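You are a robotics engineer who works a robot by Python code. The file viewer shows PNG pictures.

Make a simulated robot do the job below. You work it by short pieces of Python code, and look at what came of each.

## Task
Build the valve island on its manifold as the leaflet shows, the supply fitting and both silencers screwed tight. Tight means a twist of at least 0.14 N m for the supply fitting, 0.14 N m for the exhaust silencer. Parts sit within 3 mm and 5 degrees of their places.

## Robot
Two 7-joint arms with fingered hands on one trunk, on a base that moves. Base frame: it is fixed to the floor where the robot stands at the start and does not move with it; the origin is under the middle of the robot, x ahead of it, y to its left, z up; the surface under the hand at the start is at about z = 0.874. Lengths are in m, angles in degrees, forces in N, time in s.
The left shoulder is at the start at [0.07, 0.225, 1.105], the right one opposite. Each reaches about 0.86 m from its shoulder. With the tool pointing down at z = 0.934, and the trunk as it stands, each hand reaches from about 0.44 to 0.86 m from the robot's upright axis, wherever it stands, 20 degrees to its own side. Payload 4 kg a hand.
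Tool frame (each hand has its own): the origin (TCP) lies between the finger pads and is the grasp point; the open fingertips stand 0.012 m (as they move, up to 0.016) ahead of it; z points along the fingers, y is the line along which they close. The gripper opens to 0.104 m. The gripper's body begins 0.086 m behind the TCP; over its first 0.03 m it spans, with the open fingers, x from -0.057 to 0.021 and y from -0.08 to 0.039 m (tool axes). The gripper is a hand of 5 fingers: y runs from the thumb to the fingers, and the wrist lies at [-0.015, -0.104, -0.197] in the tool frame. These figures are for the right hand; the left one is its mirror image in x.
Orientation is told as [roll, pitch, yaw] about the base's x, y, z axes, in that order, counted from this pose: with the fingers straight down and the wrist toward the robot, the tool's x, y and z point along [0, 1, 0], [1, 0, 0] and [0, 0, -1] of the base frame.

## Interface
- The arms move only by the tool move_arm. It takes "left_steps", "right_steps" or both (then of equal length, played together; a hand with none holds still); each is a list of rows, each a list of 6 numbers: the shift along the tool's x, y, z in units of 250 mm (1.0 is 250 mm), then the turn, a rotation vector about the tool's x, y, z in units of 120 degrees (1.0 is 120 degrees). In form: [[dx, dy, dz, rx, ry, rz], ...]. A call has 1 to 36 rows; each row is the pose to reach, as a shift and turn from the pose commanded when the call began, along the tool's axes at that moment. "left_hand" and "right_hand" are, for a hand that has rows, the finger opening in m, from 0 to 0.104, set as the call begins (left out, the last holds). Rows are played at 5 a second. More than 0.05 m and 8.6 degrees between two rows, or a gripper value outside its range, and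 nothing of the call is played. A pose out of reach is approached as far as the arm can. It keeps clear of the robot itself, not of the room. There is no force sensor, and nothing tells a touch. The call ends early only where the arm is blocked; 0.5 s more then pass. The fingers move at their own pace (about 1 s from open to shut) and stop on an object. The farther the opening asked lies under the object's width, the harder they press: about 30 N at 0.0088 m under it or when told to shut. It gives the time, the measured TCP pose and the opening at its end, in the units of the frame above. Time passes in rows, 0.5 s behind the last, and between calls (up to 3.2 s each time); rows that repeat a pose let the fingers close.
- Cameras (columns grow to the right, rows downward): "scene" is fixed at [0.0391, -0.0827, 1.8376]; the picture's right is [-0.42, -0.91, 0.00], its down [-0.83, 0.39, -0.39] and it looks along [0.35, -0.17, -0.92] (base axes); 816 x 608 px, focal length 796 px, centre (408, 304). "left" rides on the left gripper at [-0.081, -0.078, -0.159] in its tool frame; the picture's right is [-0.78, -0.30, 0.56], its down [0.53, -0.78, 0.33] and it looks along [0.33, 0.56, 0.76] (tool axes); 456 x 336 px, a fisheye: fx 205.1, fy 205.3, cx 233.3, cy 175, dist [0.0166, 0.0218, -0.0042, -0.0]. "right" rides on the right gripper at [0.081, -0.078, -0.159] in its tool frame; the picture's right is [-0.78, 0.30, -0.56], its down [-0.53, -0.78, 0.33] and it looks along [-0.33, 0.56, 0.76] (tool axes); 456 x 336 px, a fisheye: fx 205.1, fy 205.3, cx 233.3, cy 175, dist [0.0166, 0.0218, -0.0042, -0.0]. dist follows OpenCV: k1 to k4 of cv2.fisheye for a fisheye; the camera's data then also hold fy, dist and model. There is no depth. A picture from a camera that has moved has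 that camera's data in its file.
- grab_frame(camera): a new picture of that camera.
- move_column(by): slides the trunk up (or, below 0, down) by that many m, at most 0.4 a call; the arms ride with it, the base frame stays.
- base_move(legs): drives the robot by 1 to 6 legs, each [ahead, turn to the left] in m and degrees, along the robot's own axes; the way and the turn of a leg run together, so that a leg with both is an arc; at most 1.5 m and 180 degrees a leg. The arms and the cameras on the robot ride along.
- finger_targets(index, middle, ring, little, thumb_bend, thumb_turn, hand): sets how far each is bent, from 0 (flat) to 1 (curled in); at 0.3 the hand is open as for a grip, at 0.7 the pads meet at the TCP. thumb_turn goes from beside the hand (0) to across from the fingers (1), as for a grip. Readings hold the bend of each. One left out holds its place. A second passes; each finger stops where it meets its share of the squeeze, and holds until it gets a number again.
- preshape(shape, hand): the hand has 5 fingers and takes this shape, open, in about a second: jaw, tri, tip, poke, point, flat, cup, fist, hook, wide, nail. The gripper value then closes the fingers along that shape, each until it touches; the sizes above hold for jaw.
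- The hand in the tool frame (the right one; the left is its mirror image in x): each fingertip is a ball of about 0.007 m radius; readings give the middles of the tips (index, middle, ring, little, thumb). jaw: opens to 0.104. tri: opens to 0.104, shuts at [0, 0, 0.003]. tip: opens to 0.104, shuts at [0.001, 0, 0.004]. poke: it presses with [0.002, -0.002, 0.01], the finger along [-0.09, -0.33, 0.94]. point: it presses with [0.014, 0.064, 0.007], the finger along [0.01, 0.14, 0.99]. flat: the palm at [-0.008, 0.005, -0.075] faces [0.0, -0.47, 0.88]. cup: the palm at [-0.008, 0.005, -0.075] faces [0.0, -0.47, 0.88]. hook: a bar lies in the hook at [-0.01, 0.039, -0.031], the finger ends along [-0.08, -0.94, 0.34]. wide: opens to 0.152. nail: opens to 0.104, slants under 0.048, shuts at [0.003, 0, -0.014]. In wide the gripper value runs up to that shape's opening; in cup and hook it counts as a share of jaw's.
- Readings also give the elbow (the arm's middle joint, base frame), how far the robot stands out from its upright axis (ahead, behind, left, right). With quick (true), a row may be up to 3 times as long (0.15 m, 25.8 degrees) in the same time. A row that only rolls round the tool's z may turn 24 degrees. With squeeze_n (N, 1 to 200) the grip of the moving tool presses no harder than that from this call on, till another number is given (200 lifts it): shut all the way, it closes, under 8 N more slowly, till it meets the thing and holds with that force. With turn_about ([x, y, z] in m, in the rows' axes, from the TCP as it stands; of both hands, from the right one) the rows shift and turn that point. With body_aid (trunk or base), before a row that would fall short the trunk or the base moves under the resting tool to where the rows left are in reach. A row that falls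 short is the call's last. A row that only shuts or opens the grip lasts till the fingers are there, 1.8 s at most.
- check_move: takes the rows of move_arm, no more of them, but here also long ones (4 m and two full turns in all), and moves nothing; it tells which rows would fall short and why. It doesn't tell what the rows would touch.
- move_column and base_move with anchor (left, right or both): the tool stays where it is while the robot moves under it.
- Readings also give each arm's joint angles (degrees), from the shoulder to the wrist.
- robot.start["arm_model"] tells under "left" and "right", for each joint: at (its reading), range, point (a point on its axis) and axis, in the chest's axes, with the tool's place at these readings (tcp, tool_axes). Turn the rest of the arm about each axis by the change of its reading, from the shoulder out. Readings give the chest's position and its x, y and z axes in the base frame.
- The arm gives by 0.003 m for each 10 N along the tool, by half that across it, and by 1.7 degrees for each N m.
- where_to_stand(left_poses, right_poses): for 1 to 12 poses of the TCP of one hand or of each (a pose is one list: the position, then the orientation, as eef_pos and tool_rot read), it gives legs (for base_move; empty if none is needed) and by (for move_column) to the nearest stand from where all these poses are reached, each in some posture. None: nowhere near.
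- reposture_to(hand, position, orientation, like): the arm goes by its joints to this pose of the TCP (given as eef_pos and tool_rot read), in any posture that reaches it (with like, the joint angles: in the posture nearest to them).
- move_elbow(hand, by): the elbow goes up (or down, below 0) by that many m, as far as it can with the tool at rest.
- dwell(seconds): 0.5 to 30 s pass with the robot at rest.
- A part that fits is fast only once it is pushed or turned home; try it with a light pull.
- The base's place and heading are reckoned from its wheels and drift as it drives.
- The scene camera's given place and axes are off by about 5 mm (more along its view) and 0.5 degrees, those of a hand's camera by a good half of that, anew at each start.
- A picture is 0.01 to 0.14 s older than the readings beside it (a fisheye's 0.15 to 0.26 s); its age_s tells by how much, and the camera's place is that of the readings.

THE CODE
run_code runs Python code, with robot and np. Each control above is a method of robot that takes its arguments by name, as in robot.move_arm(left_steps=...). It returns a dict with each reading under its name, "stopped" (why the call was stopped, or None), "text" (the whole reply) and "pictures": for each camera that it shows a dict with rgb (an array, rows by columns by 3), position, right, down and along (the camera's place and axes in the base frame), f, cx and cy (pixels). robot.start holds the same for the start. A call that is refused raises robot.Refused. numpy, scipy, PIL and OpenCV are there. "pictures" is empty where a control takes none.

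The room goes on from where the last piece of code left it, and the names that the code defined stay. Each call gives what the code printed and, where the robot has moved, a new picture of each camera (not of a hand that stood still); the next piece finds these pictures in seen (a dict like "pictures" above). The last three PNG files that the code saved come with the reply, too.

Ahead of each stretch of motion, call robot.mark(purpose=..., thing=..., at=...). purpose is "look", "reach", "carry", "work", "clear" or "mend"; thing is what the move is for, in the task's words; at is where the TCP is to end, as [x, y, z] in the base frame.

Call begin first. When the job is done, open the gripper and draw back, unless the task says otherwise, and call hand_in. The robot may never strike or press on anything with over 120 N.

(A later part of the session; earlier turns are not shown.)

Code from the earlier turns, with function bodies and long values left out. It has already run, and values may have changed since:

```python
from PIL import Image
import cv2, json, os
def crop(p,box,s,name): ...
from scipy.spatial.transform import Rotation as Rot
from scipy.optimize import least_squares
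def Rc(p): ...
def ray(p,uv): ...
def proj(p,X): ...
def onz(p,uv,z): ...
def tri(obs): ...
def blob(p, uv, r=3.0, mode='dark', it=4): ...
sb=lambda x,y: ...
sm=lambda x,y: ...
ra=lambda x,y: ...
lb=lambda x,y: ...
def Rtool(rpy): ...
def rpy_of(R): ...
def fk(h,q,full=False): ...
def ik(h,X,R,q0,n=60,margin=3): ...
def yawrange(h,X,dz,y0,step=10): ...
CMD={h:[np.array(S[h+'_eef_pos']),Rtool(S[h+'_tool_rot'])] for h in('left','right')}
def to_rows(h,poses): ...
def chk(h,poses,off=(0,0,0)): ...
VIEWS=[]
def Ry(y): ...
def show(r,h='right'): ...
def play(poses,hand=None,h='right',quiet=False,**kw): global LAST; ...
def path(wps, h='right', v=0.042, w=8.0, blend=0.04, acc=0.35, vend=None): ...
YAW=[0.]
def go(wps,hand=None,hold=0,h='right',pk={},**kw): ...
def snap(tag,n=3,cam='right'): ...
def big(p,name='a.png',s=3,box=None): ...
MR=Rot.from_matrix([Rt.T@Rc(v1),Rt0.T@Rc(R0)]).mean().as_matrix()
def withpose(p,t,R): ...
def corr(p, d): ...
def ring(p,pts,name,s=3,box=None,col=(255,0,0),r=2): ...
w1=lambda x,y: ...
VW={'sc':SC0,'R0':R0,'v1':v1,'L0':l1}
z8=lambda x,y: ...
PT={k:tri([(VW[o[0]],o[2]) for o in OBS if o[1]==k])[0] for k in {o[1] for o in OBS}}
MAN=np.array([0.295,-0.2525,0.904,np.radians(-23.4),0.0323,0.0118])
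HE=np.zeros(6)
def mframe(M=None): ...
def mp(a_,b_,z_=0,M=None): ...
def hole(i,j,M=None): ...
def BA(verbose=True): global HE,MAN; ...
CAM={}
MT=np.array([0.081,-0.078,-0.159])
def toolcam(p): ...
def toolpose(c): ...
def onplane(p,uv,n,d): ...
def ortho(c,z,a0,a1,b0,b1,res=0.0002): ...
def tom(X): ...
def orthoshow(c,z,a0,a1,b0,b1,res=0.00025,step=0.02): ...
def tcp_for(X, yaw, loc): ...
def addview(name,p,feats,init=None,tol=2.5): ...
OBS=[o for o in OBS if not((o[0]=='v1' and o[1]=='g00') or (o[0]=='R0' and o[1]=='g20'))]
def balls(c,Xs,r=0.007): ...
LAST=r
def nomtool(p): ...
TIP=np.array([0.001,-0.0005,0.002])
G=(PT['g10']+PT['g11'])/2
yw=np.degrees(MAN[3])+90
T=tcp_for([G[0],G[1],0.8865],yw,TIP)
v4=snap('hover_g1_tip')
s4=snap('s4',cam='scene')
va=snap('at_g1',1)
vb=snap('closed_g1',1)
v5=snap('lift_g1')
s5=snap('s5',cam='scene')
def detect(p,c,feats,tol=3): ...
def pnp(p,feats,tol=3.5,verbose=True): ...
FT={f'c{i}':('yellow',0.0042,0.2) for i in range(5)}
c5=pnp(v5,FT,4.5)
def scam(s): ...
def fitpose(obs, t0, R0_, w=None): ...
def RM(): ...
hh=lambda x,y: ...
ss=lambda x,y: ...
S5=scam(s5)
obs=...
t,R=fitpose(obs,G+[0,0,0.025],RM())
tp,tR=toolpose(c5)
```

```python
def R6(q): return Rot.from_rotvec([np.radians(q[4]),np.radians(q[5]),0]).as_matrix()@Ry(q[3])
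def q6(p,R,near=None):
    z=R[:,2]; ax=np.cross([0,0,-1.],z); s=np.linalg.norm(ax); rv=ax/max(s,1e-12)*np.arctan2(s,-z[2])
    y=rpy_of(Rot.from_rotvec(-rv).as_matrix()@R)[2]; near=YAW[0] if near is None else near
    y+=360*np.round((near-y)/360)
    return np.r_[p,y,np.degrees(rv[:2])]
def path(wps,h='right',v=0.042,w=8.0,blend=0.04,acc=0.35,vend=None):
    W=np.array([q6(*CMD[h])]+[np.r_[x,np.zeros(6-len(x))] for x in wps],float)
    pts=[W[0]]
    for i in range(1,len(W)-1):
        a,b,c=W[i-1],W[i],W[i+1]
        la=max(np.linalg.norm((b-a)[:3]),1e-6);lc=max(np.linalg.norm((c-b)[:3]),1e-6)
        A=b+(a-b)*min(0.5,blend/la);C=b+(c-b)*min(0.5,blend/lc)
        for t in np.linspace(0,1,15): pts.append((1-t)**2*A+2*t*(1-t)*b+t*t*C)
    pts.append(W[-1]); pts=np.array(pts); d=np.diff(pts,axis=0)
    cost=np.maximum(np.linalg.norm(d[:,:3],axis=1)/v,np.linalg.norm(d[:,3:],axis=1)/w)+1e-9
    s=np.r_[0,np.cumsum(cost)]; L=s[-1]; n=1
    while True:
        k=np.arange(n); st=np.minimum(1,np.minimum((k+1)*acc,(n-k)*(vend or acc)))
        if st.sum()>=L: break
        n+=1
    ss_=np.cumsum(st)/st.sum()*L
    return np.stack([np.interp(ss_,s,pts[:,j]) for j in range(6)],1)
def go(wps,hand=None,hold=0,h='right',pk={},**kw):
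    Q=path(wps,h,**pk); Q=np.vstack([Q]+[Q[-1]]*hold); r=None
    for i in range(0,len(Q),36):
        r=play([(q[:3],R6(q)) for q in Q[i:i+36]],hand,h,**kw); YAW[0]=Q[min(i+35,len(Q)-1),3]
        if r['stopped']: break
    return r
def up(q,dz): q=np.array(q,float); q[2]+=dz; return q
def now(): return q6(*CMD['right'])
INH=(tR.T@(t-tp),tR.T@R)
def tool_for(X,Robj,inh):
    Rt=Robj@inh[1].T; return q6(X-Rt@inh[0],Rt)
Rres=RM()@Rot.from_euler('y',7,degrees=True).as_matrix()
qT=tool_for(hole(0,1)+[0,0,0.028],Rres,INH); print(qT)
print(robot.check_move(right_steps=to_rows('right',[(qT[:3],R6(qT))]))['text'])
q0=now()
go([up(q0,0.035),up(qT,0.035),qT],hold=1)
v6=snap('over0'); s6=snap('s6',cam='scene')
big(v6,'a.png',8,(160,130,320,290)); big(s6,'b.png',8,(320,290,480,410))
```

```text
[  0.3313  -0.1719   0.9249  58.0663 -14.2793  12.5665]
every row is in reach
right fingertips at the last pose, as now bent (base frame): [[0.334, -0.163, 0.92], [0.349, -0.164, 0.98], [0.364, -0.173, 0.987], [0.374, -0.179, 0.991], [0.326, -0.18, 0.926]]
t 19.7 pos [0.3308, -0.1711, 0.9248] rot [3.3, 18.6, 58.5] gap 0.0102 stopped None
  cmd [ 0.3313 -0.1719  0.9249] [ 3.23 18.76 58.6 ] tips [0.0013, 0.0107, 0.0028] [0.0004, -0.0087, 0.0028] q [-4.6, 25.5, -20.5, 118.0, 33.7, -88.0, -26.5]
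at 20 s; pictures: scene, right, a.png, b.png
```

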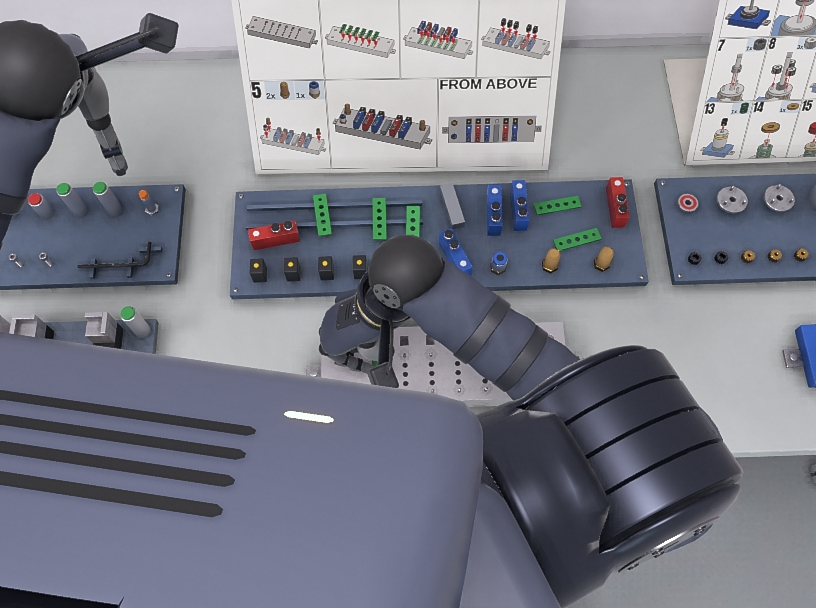

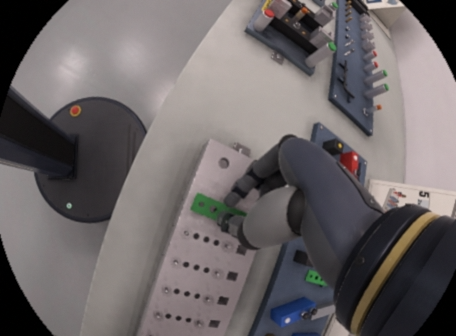

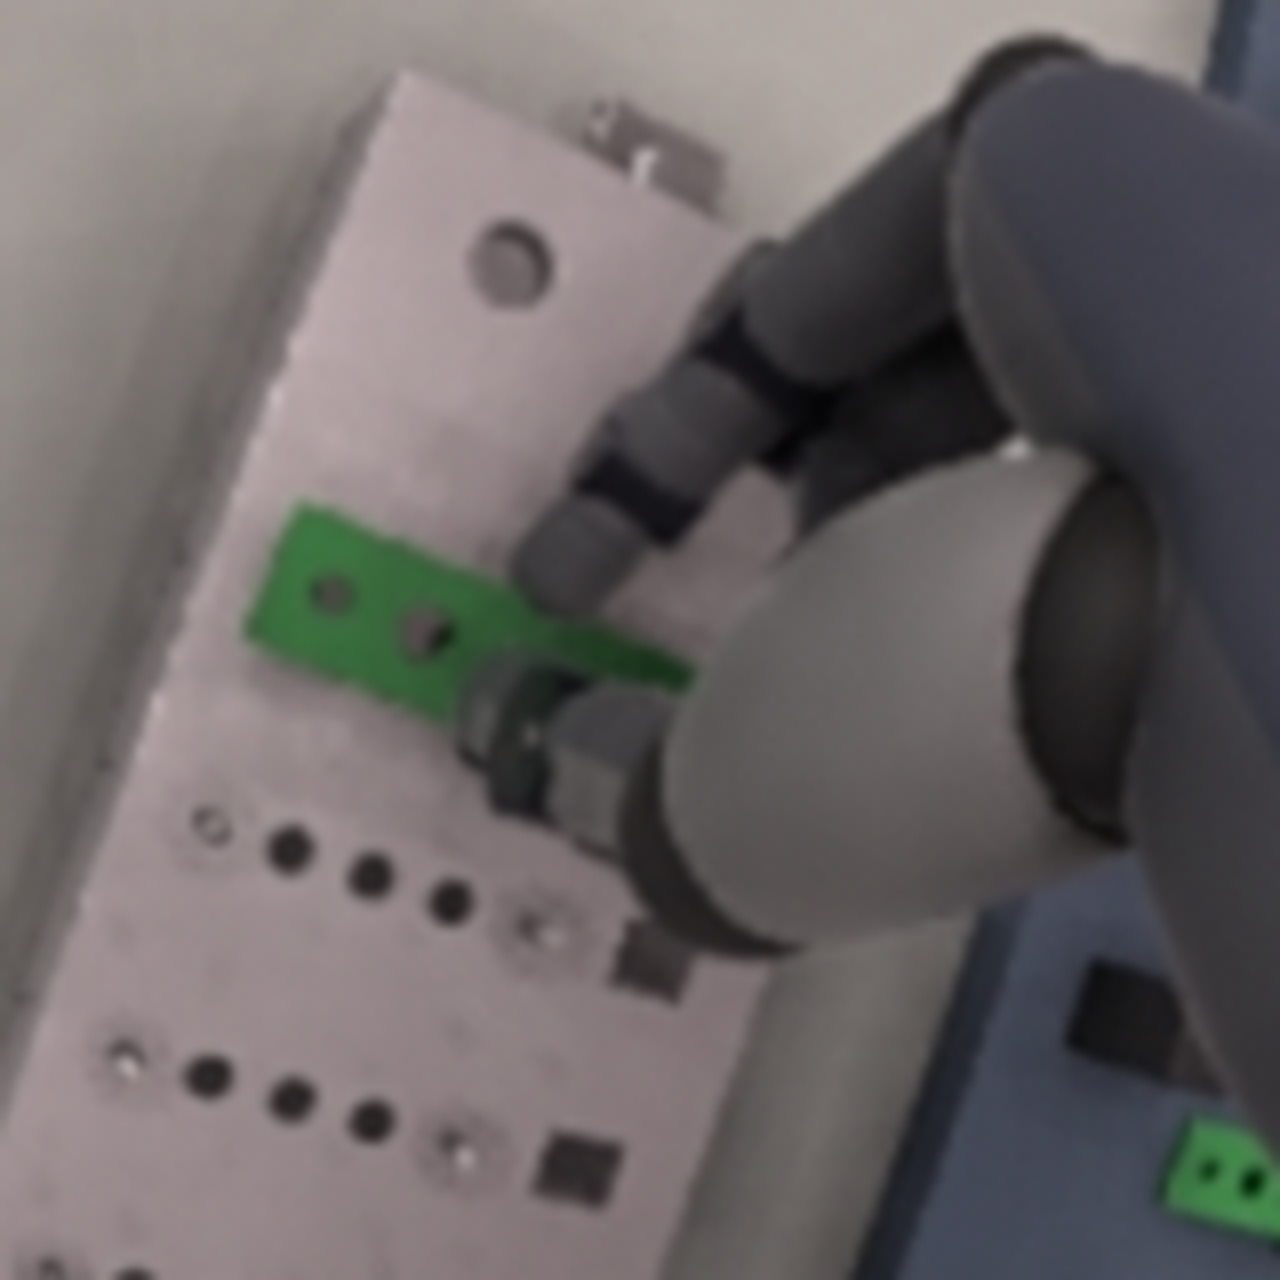

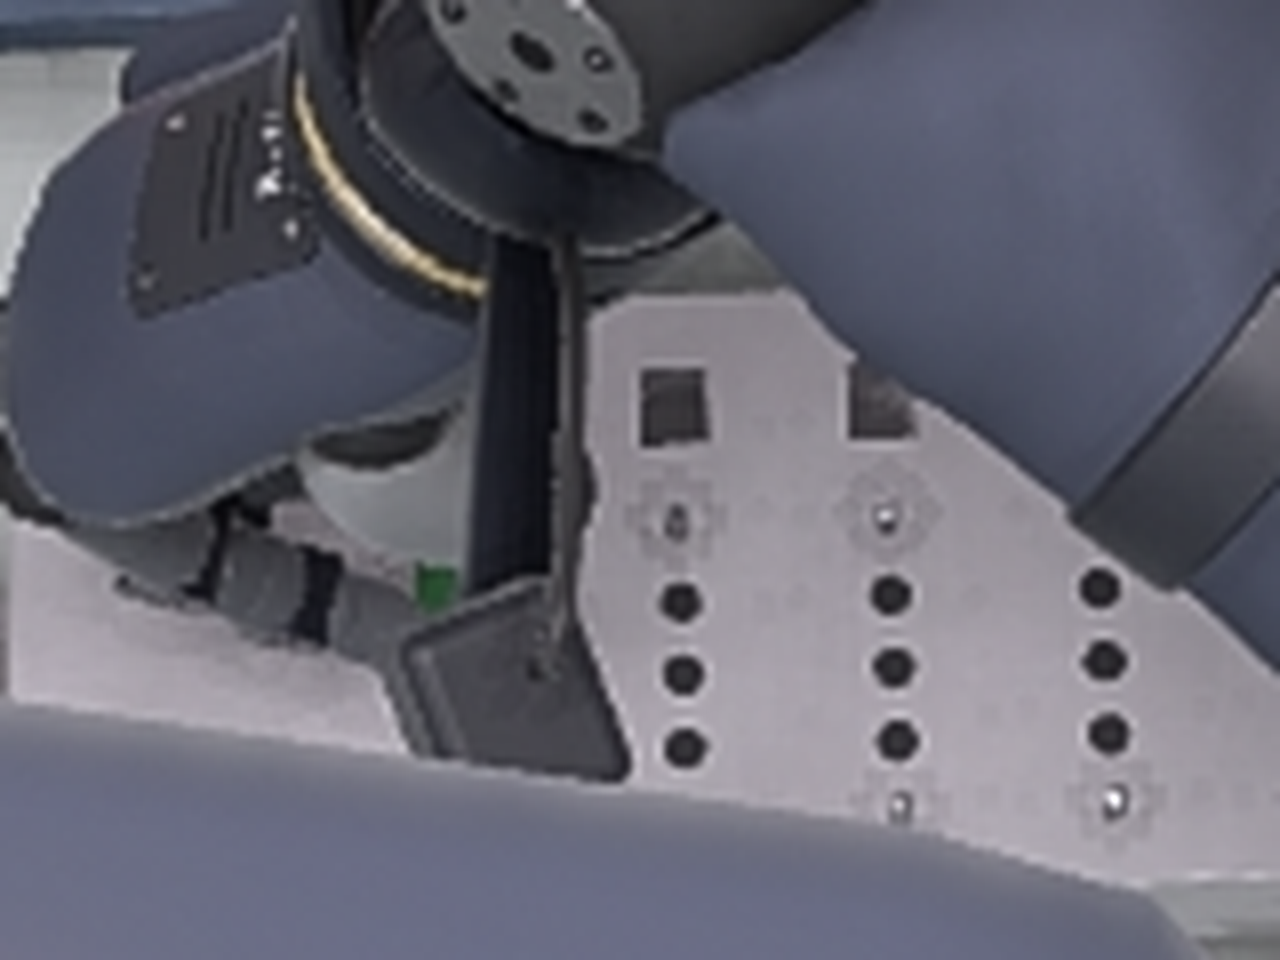

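```python
from scipy.ndimage import map_coordinates
def samp(im,uv):
    return np.stack([map_coordinates(im[...,k],[uv[...,1]-.5,uv[...,0]-.5],order=1,mode='nearest') for k in range(3)],-1)
def isgreen(c): return (c[...,1]>1.3*c[...,0])&(c[...,1]>1.3*c[...,2])&(c[...,1]>38)
GW,GL,GT=0.009,0.032,0.002
def box_edges(c,t,R,hw,hl,th,n=(7,22)):
    # silhouette samples of a box whose top is z=0: (point, tangent, outward) in the part's axes
    cam=R.T@(c['position']-t); out=[]
    for ax,sg in((0,1),(0,-1),(1,1),(1,-1)):
        h,o=(hw,hl) if ax==0 else (hl,hw); z=-th if sg*cam[ax]>h else 0.
        for s in np.linspace(-o+0.0025,o-0.0025,n[1] if ax==0 else n[0]):
            P=np.zeros(3);P[ax]=sg*h;P[1-ax]=s;P[2]=z; Tn=np.zeros(3);Tn[1-ax]=1; N=np.zeros(3);N[ax]=sg
            out.append((P,Tn,N))
    return out
def edge_meas(c,t,R,edges,test,half=3.0,testB=None):
    im=c['rgb'].astype(float); M=[]
    for P,Tn,N in edges:
        u=proj(c,t+R@P); d=proj(c,t+R@(P+Tn*1e-3))-u; d/=np.linalg.norm(d); n=np.array([d[1],-d[0]])
        if n@(proj(c,t+R@(P+N*1e-3))-u)<0: n=-n
        s=np.linspace(-half,half,25); I=np.mean([samp(im,u+k*d+s[:,None]*n) for k in(-.7,0,.7)],0)
        F=I[:3].mean(0);B=I[-3:].mean(0)
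        if not test(F) or test(B) or np.linalg.norm(F-B)<25: continue
        if testB is not None and not testB(B,u): continue
        al=np.clip((I-B)@(F-B)/((F-B)@(F-B)),0,1); e=-half+np.trapezoid(al,s) if hasattr(np,'trapezoid') else -half+np.trapz(al,s)
        M.append((P,n,u+e*n))
    return M
def hole_meas(c,t,R,ys=(-.024,-.012,0,.012,.024)):
    im=c['rgb'].astype(float); g=im[...,1]-0.5*(im[...,0]+im[...,2]); M=[]
    for y in ys:
        P=np.array([0,y,-GT/2]); X=t+R@P; u=proj(c,X); r=(0.0024 if abs(y)>0.02 else 0.003)*c['f']/np.linalg.norm(X-c['position'])+1.5
        an=np.linspace(0,6.28,20); rg=samp(im,u+(r+0.5)*np.c_[np.cos(an),np.sin(an)])
        if not isgreen(rg).all(): continue
        q=dict(c); q['rgb']=np.repeat(g[...,None],3,2); M.append((P,blob(q,u,r,'dark')))
    return M
def fit_gasket(cams,t0,R0_,sig_t=(.003,.003,.001),sig_r=(3,3,6),name='a.png',mask=None,ret=False):
    t,R=t0.copy(),R0_.copy(); Rm=RM()
    for it in range(4):
        E=[(c,edge_meas(c,t,R,box_edges(c,t,R,GW,GL,GT),isgreen,3.5 if it<1 else 2.8,mask if c.get('model') else None)) for c in cams]; Hh=[(c,hole_meas(c,t,R)) for c in cams]
        def pose(x): return t0+Rm@x[:3],Rot.from_rotvec(Rm@x[3:]).as_matrix()@R0_
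        def f(x):
            tt,RR=pose(x); res=[x[:3]/sig_t,x[3:]/np.radians(sig_r)]
            for c,M in E:
                if M: res.append(((proj(c,tt+np.array([m[0] for m in M])@RR.T)-np.array([m[2] for m in M]))*np.array([m[1] for m in M])).sum(1)/0.25)
            for c,M in Hh:
                for P,u in M: res.append((proj(c,tt+RR@P)-u)/0.2)
            return np.concatenate(res)
        r=least_squares(f,np.zeros(6),x_scale=[1e-3]*3+[1e-2]*3,loss='cauchy',f_scale=1.5); t,R=pose(r.x)
    sd=np.sqrt(np.diag(np.linalg.inv(r.jac.T@r.jac)))
    print('gasket m',tom(t)*1000,'rot',Rot.from_matrix(Rm.T@R).as_euler('xyz',degrees=True),'n',[len(M) for c,M in E],[len(M) for c,M in Hh],'med',np.median(np.abs(r.fun[6:])).round(2),'sd',(sd[:3]*1000).round(2),np.degrees(sd[3:]).round(1))
    ims=[]
    for (c,M),(_,Mh) in zip(E,Hh):
        u=proj(c,t); box=(int(u[0]-50),int(u[1]-42),int(u[0]-50)+100,int(u[1]-42)+84); s=8
        im=np.array(Image.fromarray(c['rgb']).crop(box).resize((100*s,84*s),Image.BICUBIC))
        dot=lambda uv,col,r=1:cv2.circle(im,(int((uv[0]-box[0])*s),int((uv[1]-box[1])*s)),r,col,-1)
        for P,_,_ in box_edges(c,t,R,GW,GL,GT): dot(proj(c,t+R@P),(255,0,0),2)
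        for y in(-.024,-.012,0,.012,.024): dot(proj(c,t+R@np.array([0,y,-GT/2])),(255,0,0),2)
        for m in M: dot(m[2],(255,255,0))
        for m in Mh: dot(m[1],(255,255,0))
        ims.append(im)
    if name: Image.fromarray(np.hstack(ims)).save(name)
    return t,R
def FH(st): return {f'h{i}{j}':('dark',0.0036,0.12) for i in st for j in range(3)}
c6=pnp(v6,FH(range(1,6)),4)
for k,uv,sg in c6['ob']: OBS.append(('v6',k,uv,sg))
VW['v6']=v6
for k,uv,sg in c5['ob']: OBS.append(('v5',k,uv,sg))
VW['v5']=v5
BA(); c5=CAM['v5']; c6=CAM['v6']; S5=scam(s5)
t5,R5=fit_gasket([c5,S5],t,R,(.003,.003,.003),(6,6,6),'a.png')
tp,tR=toolpose(c5); INH=(tR.T@(t5-tp),tR.T@R5); print(INH[0])
tp,tR=toolpose(c6); print('tool',q6(tp,tR),now())
t6,R6_=fit_gasket([c6],tp+tR@INH[0],tR@INH[1],name='b.png')
```

```text
pnp n 12 rms 0.05 d [0.3017 0.7334 1.1103] [-0.0019  0.0569  0.156 ]
MAN [ 0.2957 -0.2508  0.8936] -23.358883615250463 [33.046 12.009] sd [0.9663 1.0134 2.2625]
HE [ 1.6683  1.7121 -0.3625] [ 0.0762  0.1059 -0.0412] sd [1.2402 1.2468 1.7895] [0.1352 0.1463 0.1563]
sc [ 1.5041  1.441  -9.7521] [-0.0834 -0.2386  0.256 ] rms 0.06 []
R0 [-0.2916 -0.2837  0.2428] [-0.0004 -0.1474 -0.1003] rms 0.12 [('redA', array([0.1, 0.6]))]
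v1 [ 0.1014  0.524  -1.0708] [-0.0099  0.043  -0.0117] rms 0.07 []
L0 [0.4833 0.7807 1.6043] [ 0.0918 -0.0091  0.0299] rms 0.07 []
v2 [ 0.4677 -0.6987 -0.0127] [0.0512 0.05   0.0065] rms 0.16 [('redA', array([ 0.1, -0.6]))]
v6 [0.2059 0.2659 0.4176] [-0.0019  0.0305  0.0713] rms 0.04 []
v5 [-0.3896  0.2445  0.2064] [-0.0316  0.0065  0.0246] rms 0.06 []
gasket m [-115.3825  237.6598   15.7845] rot [ 9.0193 24.4464 10.8499] n [34, 42] [2, 2] med 0.67 sd [0.09 0.12 0.26] [0.9 1.4 0.4]
[-0.0001 -0.003   0.0045]
tool [  0.3294  -0.1729   0.9255  58.2057 -14.2719  12.4931] [  0.3313  -0.1719   0.9249  58.0663 -14.2793  12.5665]
gasket m [-81.1848  -1.7281  29.2633] rot [ 1.7329  6.7527 -0.9648] n [33] [2] med 0.57 sd [0.13 0.24 0.92] [2.5 2.7 0.3]
at 20 s; pictures: a.png, b.png
```

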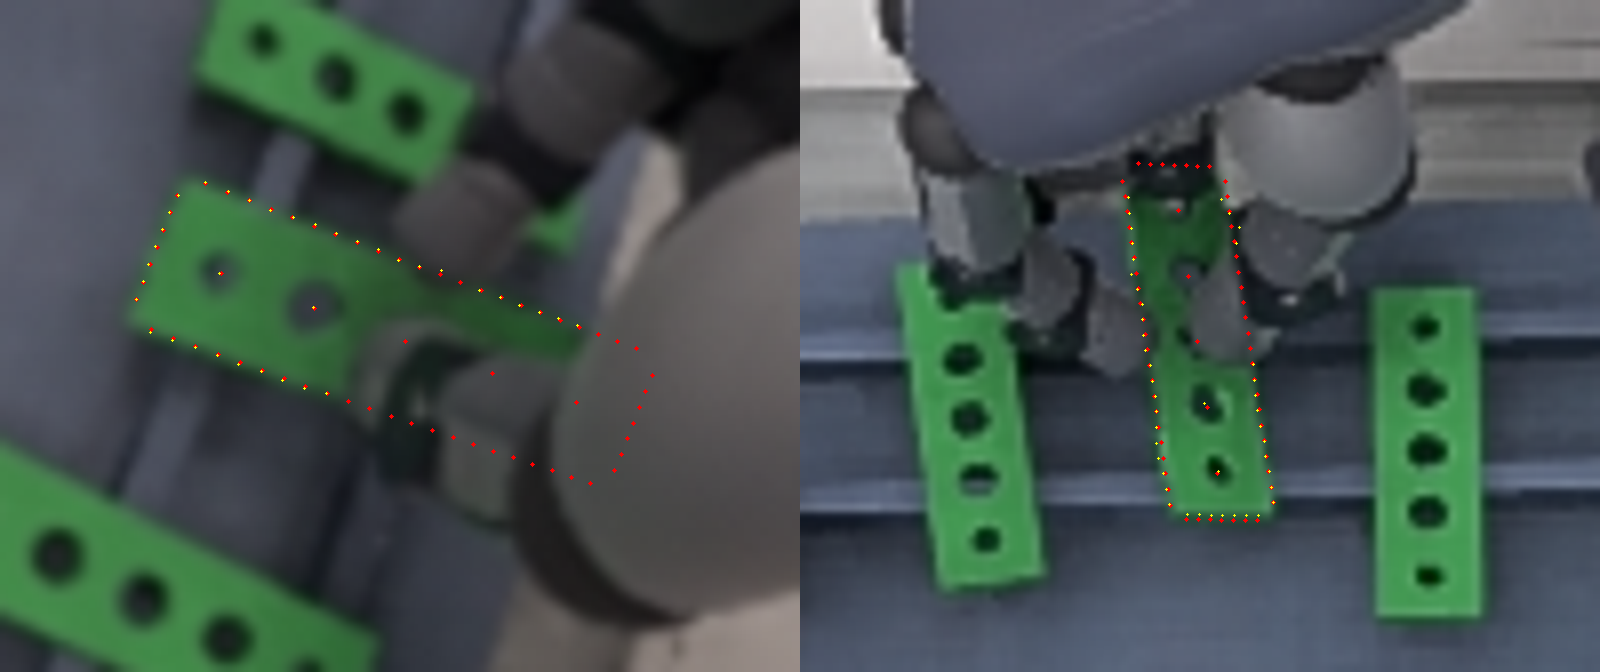

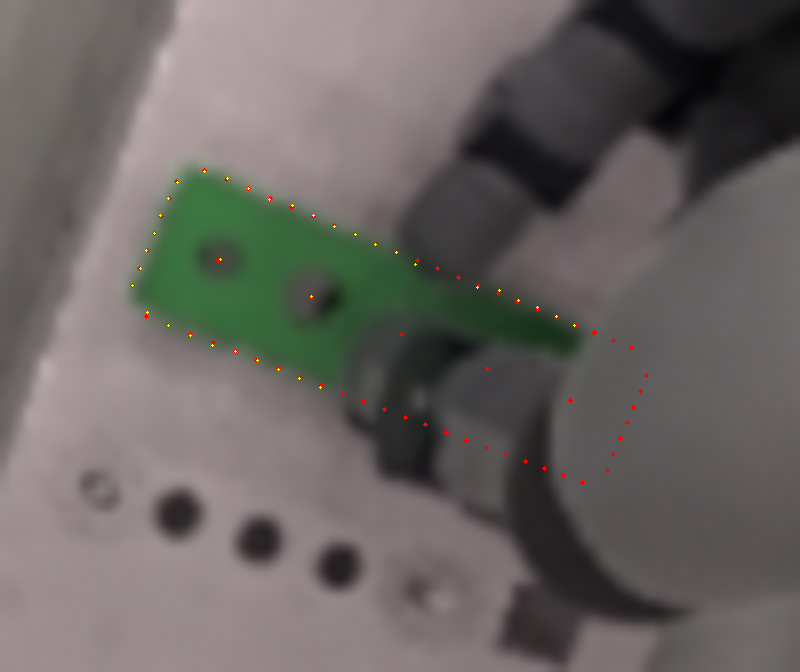

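```python
def move_obj(t,R,t_new,R_new=None):
    # command that moves the held part from (t,R) to (t_new,R_new)
    p,Rt=CMD['right']; D=np.eye(3) if R_new is None else R_new@R.T
    return q6(t_new+D@(p-t),D@Rt)
def RMe(e): return RM()@Rot.from_euler('xyz',e,degrees=True).as_matrix()
T_=np.array(LAST['right_fingertips']); print('tips m',tom(tp+T_[[0,4]]@tR.T)*1000)
INH=(tR.T@(t6-tp),tR.T@R6_)
go([move_obj(t6,R6_,hole(0,1)+[0,0,0.0135],RMe([0.5,6.7,0]))],pk=dict(v=0.012),hold=1)
v7=snap('low0'); c7=pnp(v7,FH(range(1,6)),3); tp,tR=toolpose(c7)
t7,R7=fit_gasket([c7],tp+tR@INH[0],tR@INH[1],name='a.png')
def pinpts(c,i,h=0.008,r=0.002):
    out=[]
    for sb_ in(-1,1):
        for z in(0,h-r):
            out+=list(proj(c,np.array([mp((i-2.5)*MAN[4]+r*np.cos(a),sb_*0.024+r*np.sin(a),z) for a in np.linspace(0,6.28,12)])))
    return out
ring(c7,sum([pinpts(c7,i) for i in(2,4)],[]),'b.png',10,(130,215,250,336),r=1)
big(CAM['R0'],'c.png',12,(30,130,110,210))
```

```text
tips m [[-94.2462  -0.0628  25.9204]
 [-75.9056  -1.7025  32.0934]]
t 20.8 pos [0.3334, -0.171, 0.9088] rot [4.3, 18.7, 60.0] gap 0.0087 stopped None
  cmd [ 0.3334 -0.1711  0.9091] [ 4.51 18.95 60.12] tips [0.0013, 0.0102, 0.0031] [0.0004, -0.0087, 0.0028] q [-4.1, 25.1, -21.2, 114.4, 34.5, -86.0, -28.6]
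pnp n 12 rms 0.05 d [-1.0785  0.9343  0.0352] [-0.0562 -0.0942 -0.0341]
gasket m [-82.4775  -0.1264  13.586 ] rot [ 0.7611  6.6263 -0.0535] n [34] [2] med 0.55 sd [0.13 0.21 0.82] [2.5 2.7 0.4]
at 21 s; pictures: scene, right, a.png, b.png, c.png
```

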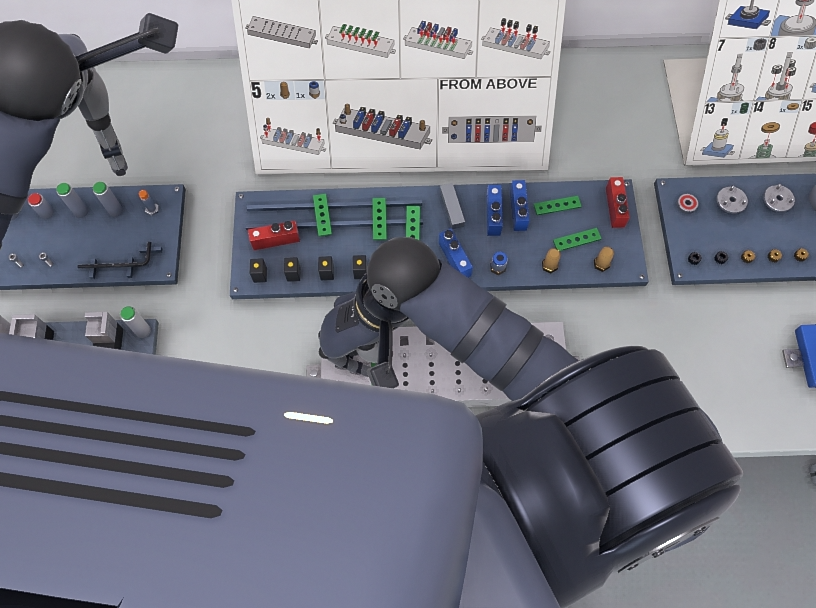

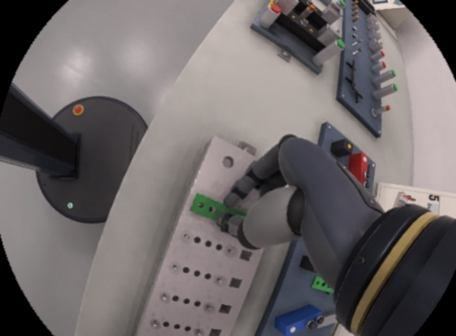

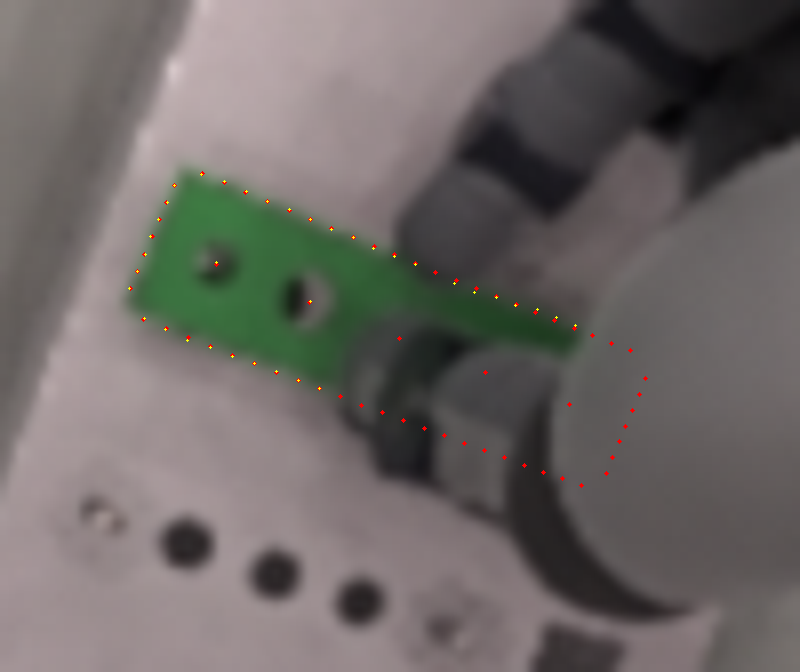

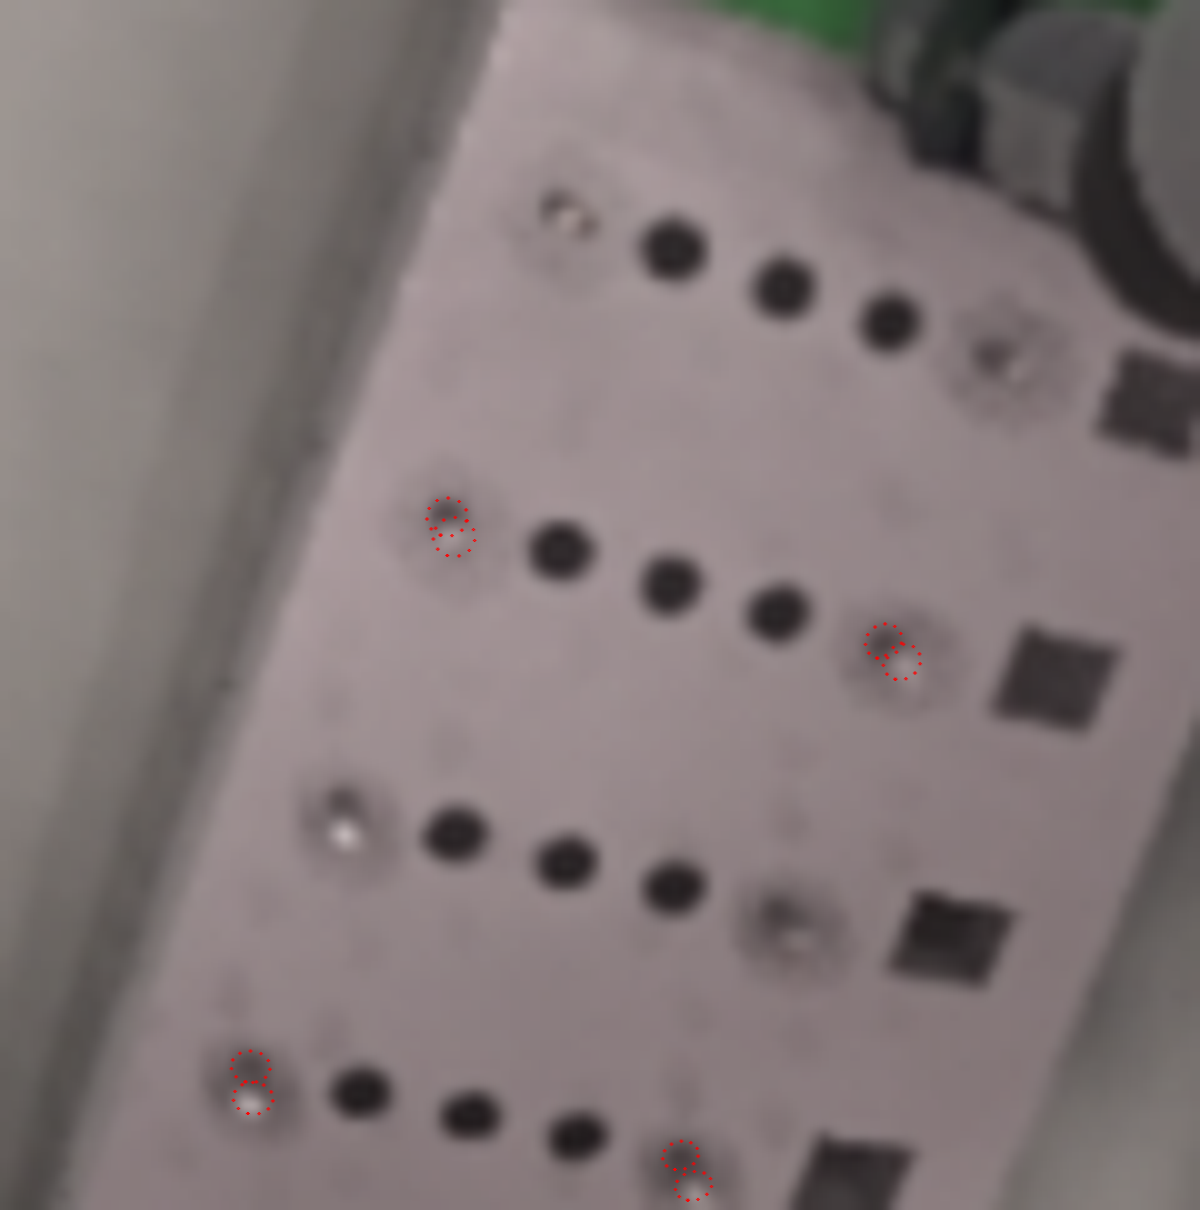

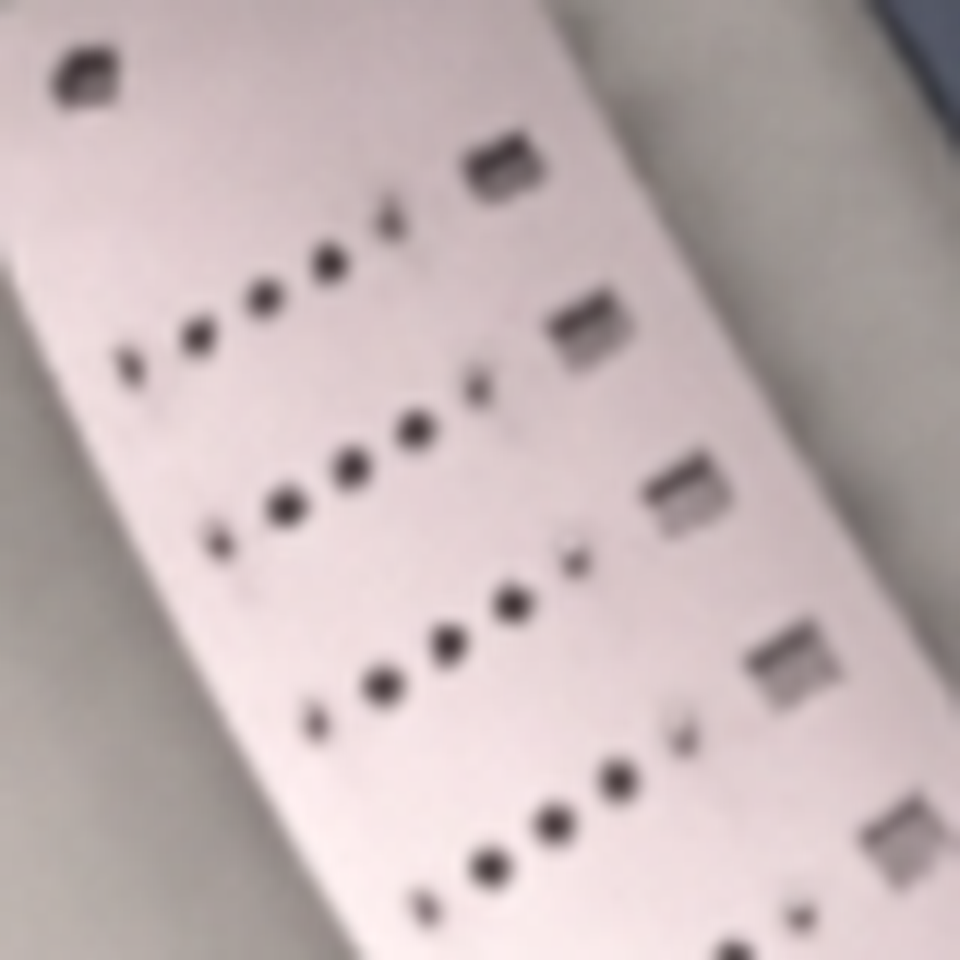

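```python
INH=(tR.T@(t7-tp),tR.T@R7)
qa=move_obj(t7,R7,hole(0,1)+[0,0,0.0112],RMe([0.5,14,0])); qb=move_obj(t7,R7,hole(0,1)+[0,0,0.0076],RMe([0.5,14,0]))
robot.mark(purpose='carry',thing='gasket',at=list(map(float,qb[:3])))
go([qa,qb],pk=dict(v=0.003,w=4,blend=0.001),hold=1)
v8=snap('on0'); c8=pnp(v8,FH(range(1,6)),3); tp,tR=toolpose(c8)
t8,R8=fit_gasket([c8],tp+tR@INH[0],tR@INH[1],name='a.png')
T_=np.array(LAST['right_fingertips']); print('tips m',tom(tp+T_[[0,4]]@tR.T)*1000)
big(v8,'b.png',10,(170,160,290,270))
```

```text
t 22.1 pos [0.3334, -0.1704, 0.9057] rot [5.4, 11.5, 60.2] gap 0.0085 stopped None
  cmd [ 0.3335 -0.1713  0.9038] [ 5.61 11.65 60.51] tips [0.001, 0.0088, 0.0028] [0.0003, -0.0093, 0.0028] q [-8.0, 26.7, -17.0, 114.1, 41.2, -78.6, -33.5]
pnp n 9 rms 0.05 d [-0.6433  0.2033  0.5341] [-0.002  -0.0583  0.0326]
gasket m [-81.7114   0.1054   9.0492] rot [ 0.3399 12.7203 -0.0769] n [34] [2] med 0.42 sd [0.19 0.22 0.87] [2.4 2.9 0.6]
tips m [[-94.5701   1.5573   7.1474]
 [-76.8533   0.3189  10.7082]]
at 22 s; pictures: scene, right, a.png, b.png
```

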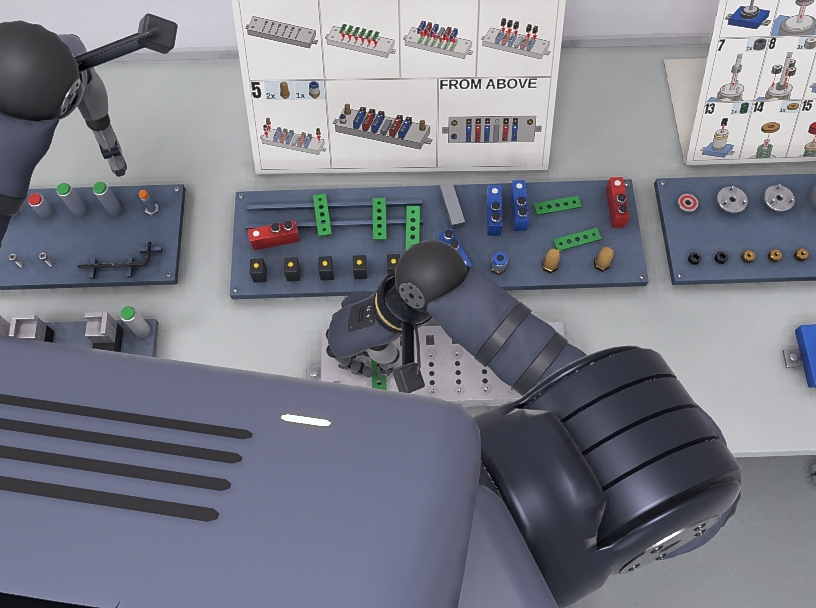

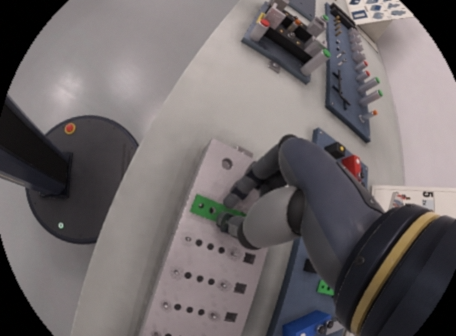

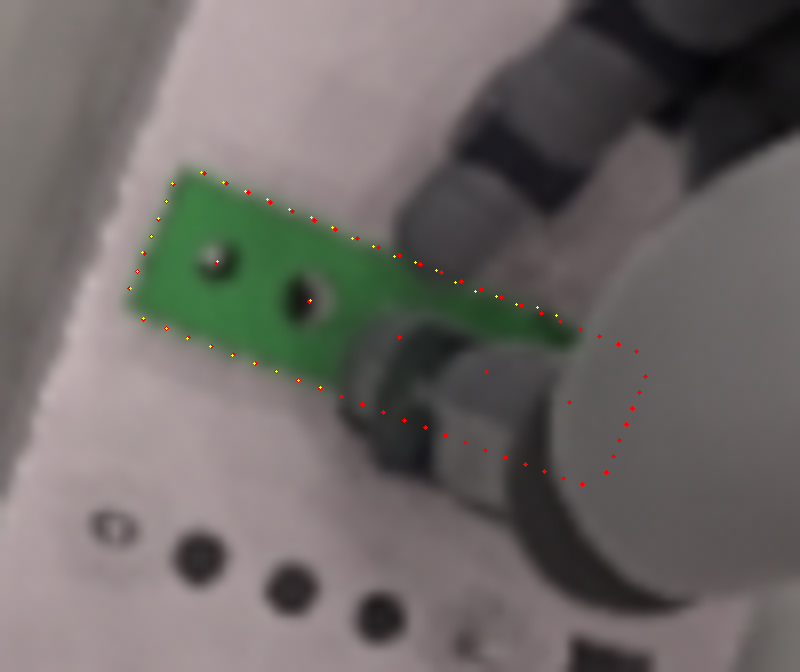

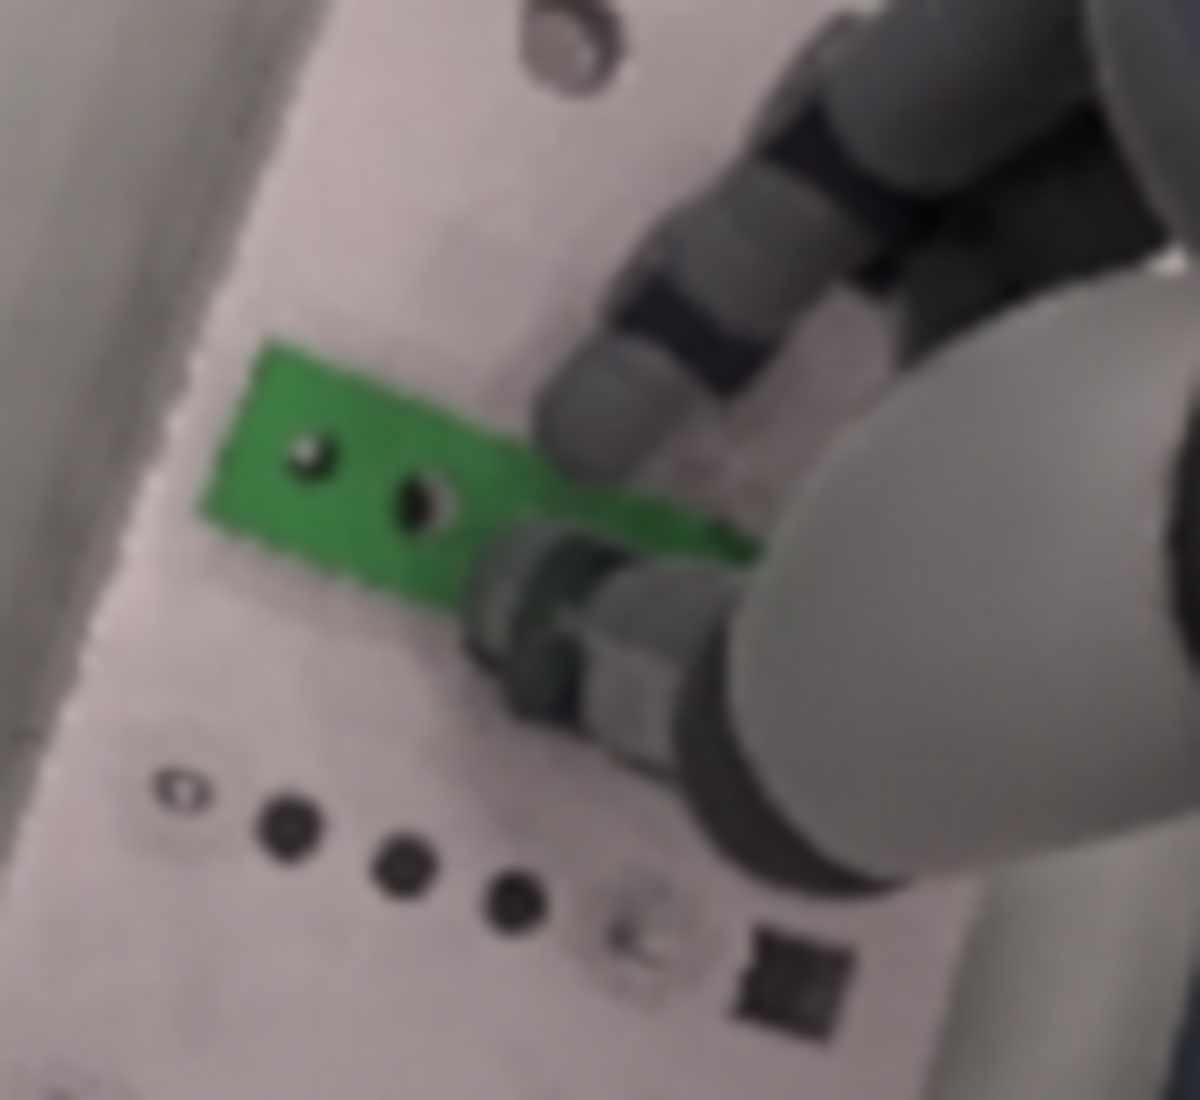

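```python
o_,a_,b_=mframe()
q=now(); q[:3]+=-0.0006*a_+[0,0,0.0005]
robot.mark(purpose='clear',thing='gasket',at=list(map(float,q[:3])))
go([q],hand=0.014,hold=2)
va=snap('rel0a',1)
go([up(q,0.001)],hand=0.027,hold=2)
vb=snap('rel0b'); big(va,'a.png',10,(170,160,290,270)); big(vb,'b.png',10,(170,160,290,270))
```

```text
t 23.4 pos [0.3334, -0.1706, 0.9059] rot [5.6, 11.6, 60.4] gap 0.0134 stopped None
  cmd [ 0.3337 -0.1708  0.9043] [ 5.61 11.65 60.51] tips [0.001, 0.0118, 0.0028] [-0.0002, -0.0133, 0.0031] q [-7.9, 26.7, -17.1, 114.1, 41.2, -78.7, -33.5]
t 24.5 pos [0.3349, -0.1721, 0.9075] rot [5.3, 11.3, 60.3] gap 0.0327 stopped None
  cmd [ 0.3337 -0.1708  0.9053] [ 5.61 11.65 60.51] tips [-0.0004, 0.0236, 0.0027] [-0.0006, -0.0213, 0.0036] q [-7.9, 26.8, -16.9, 114.5, 41.5, -78.8, -33.5]
at 24 s; pictures: scene, right, a.png, b.png
```

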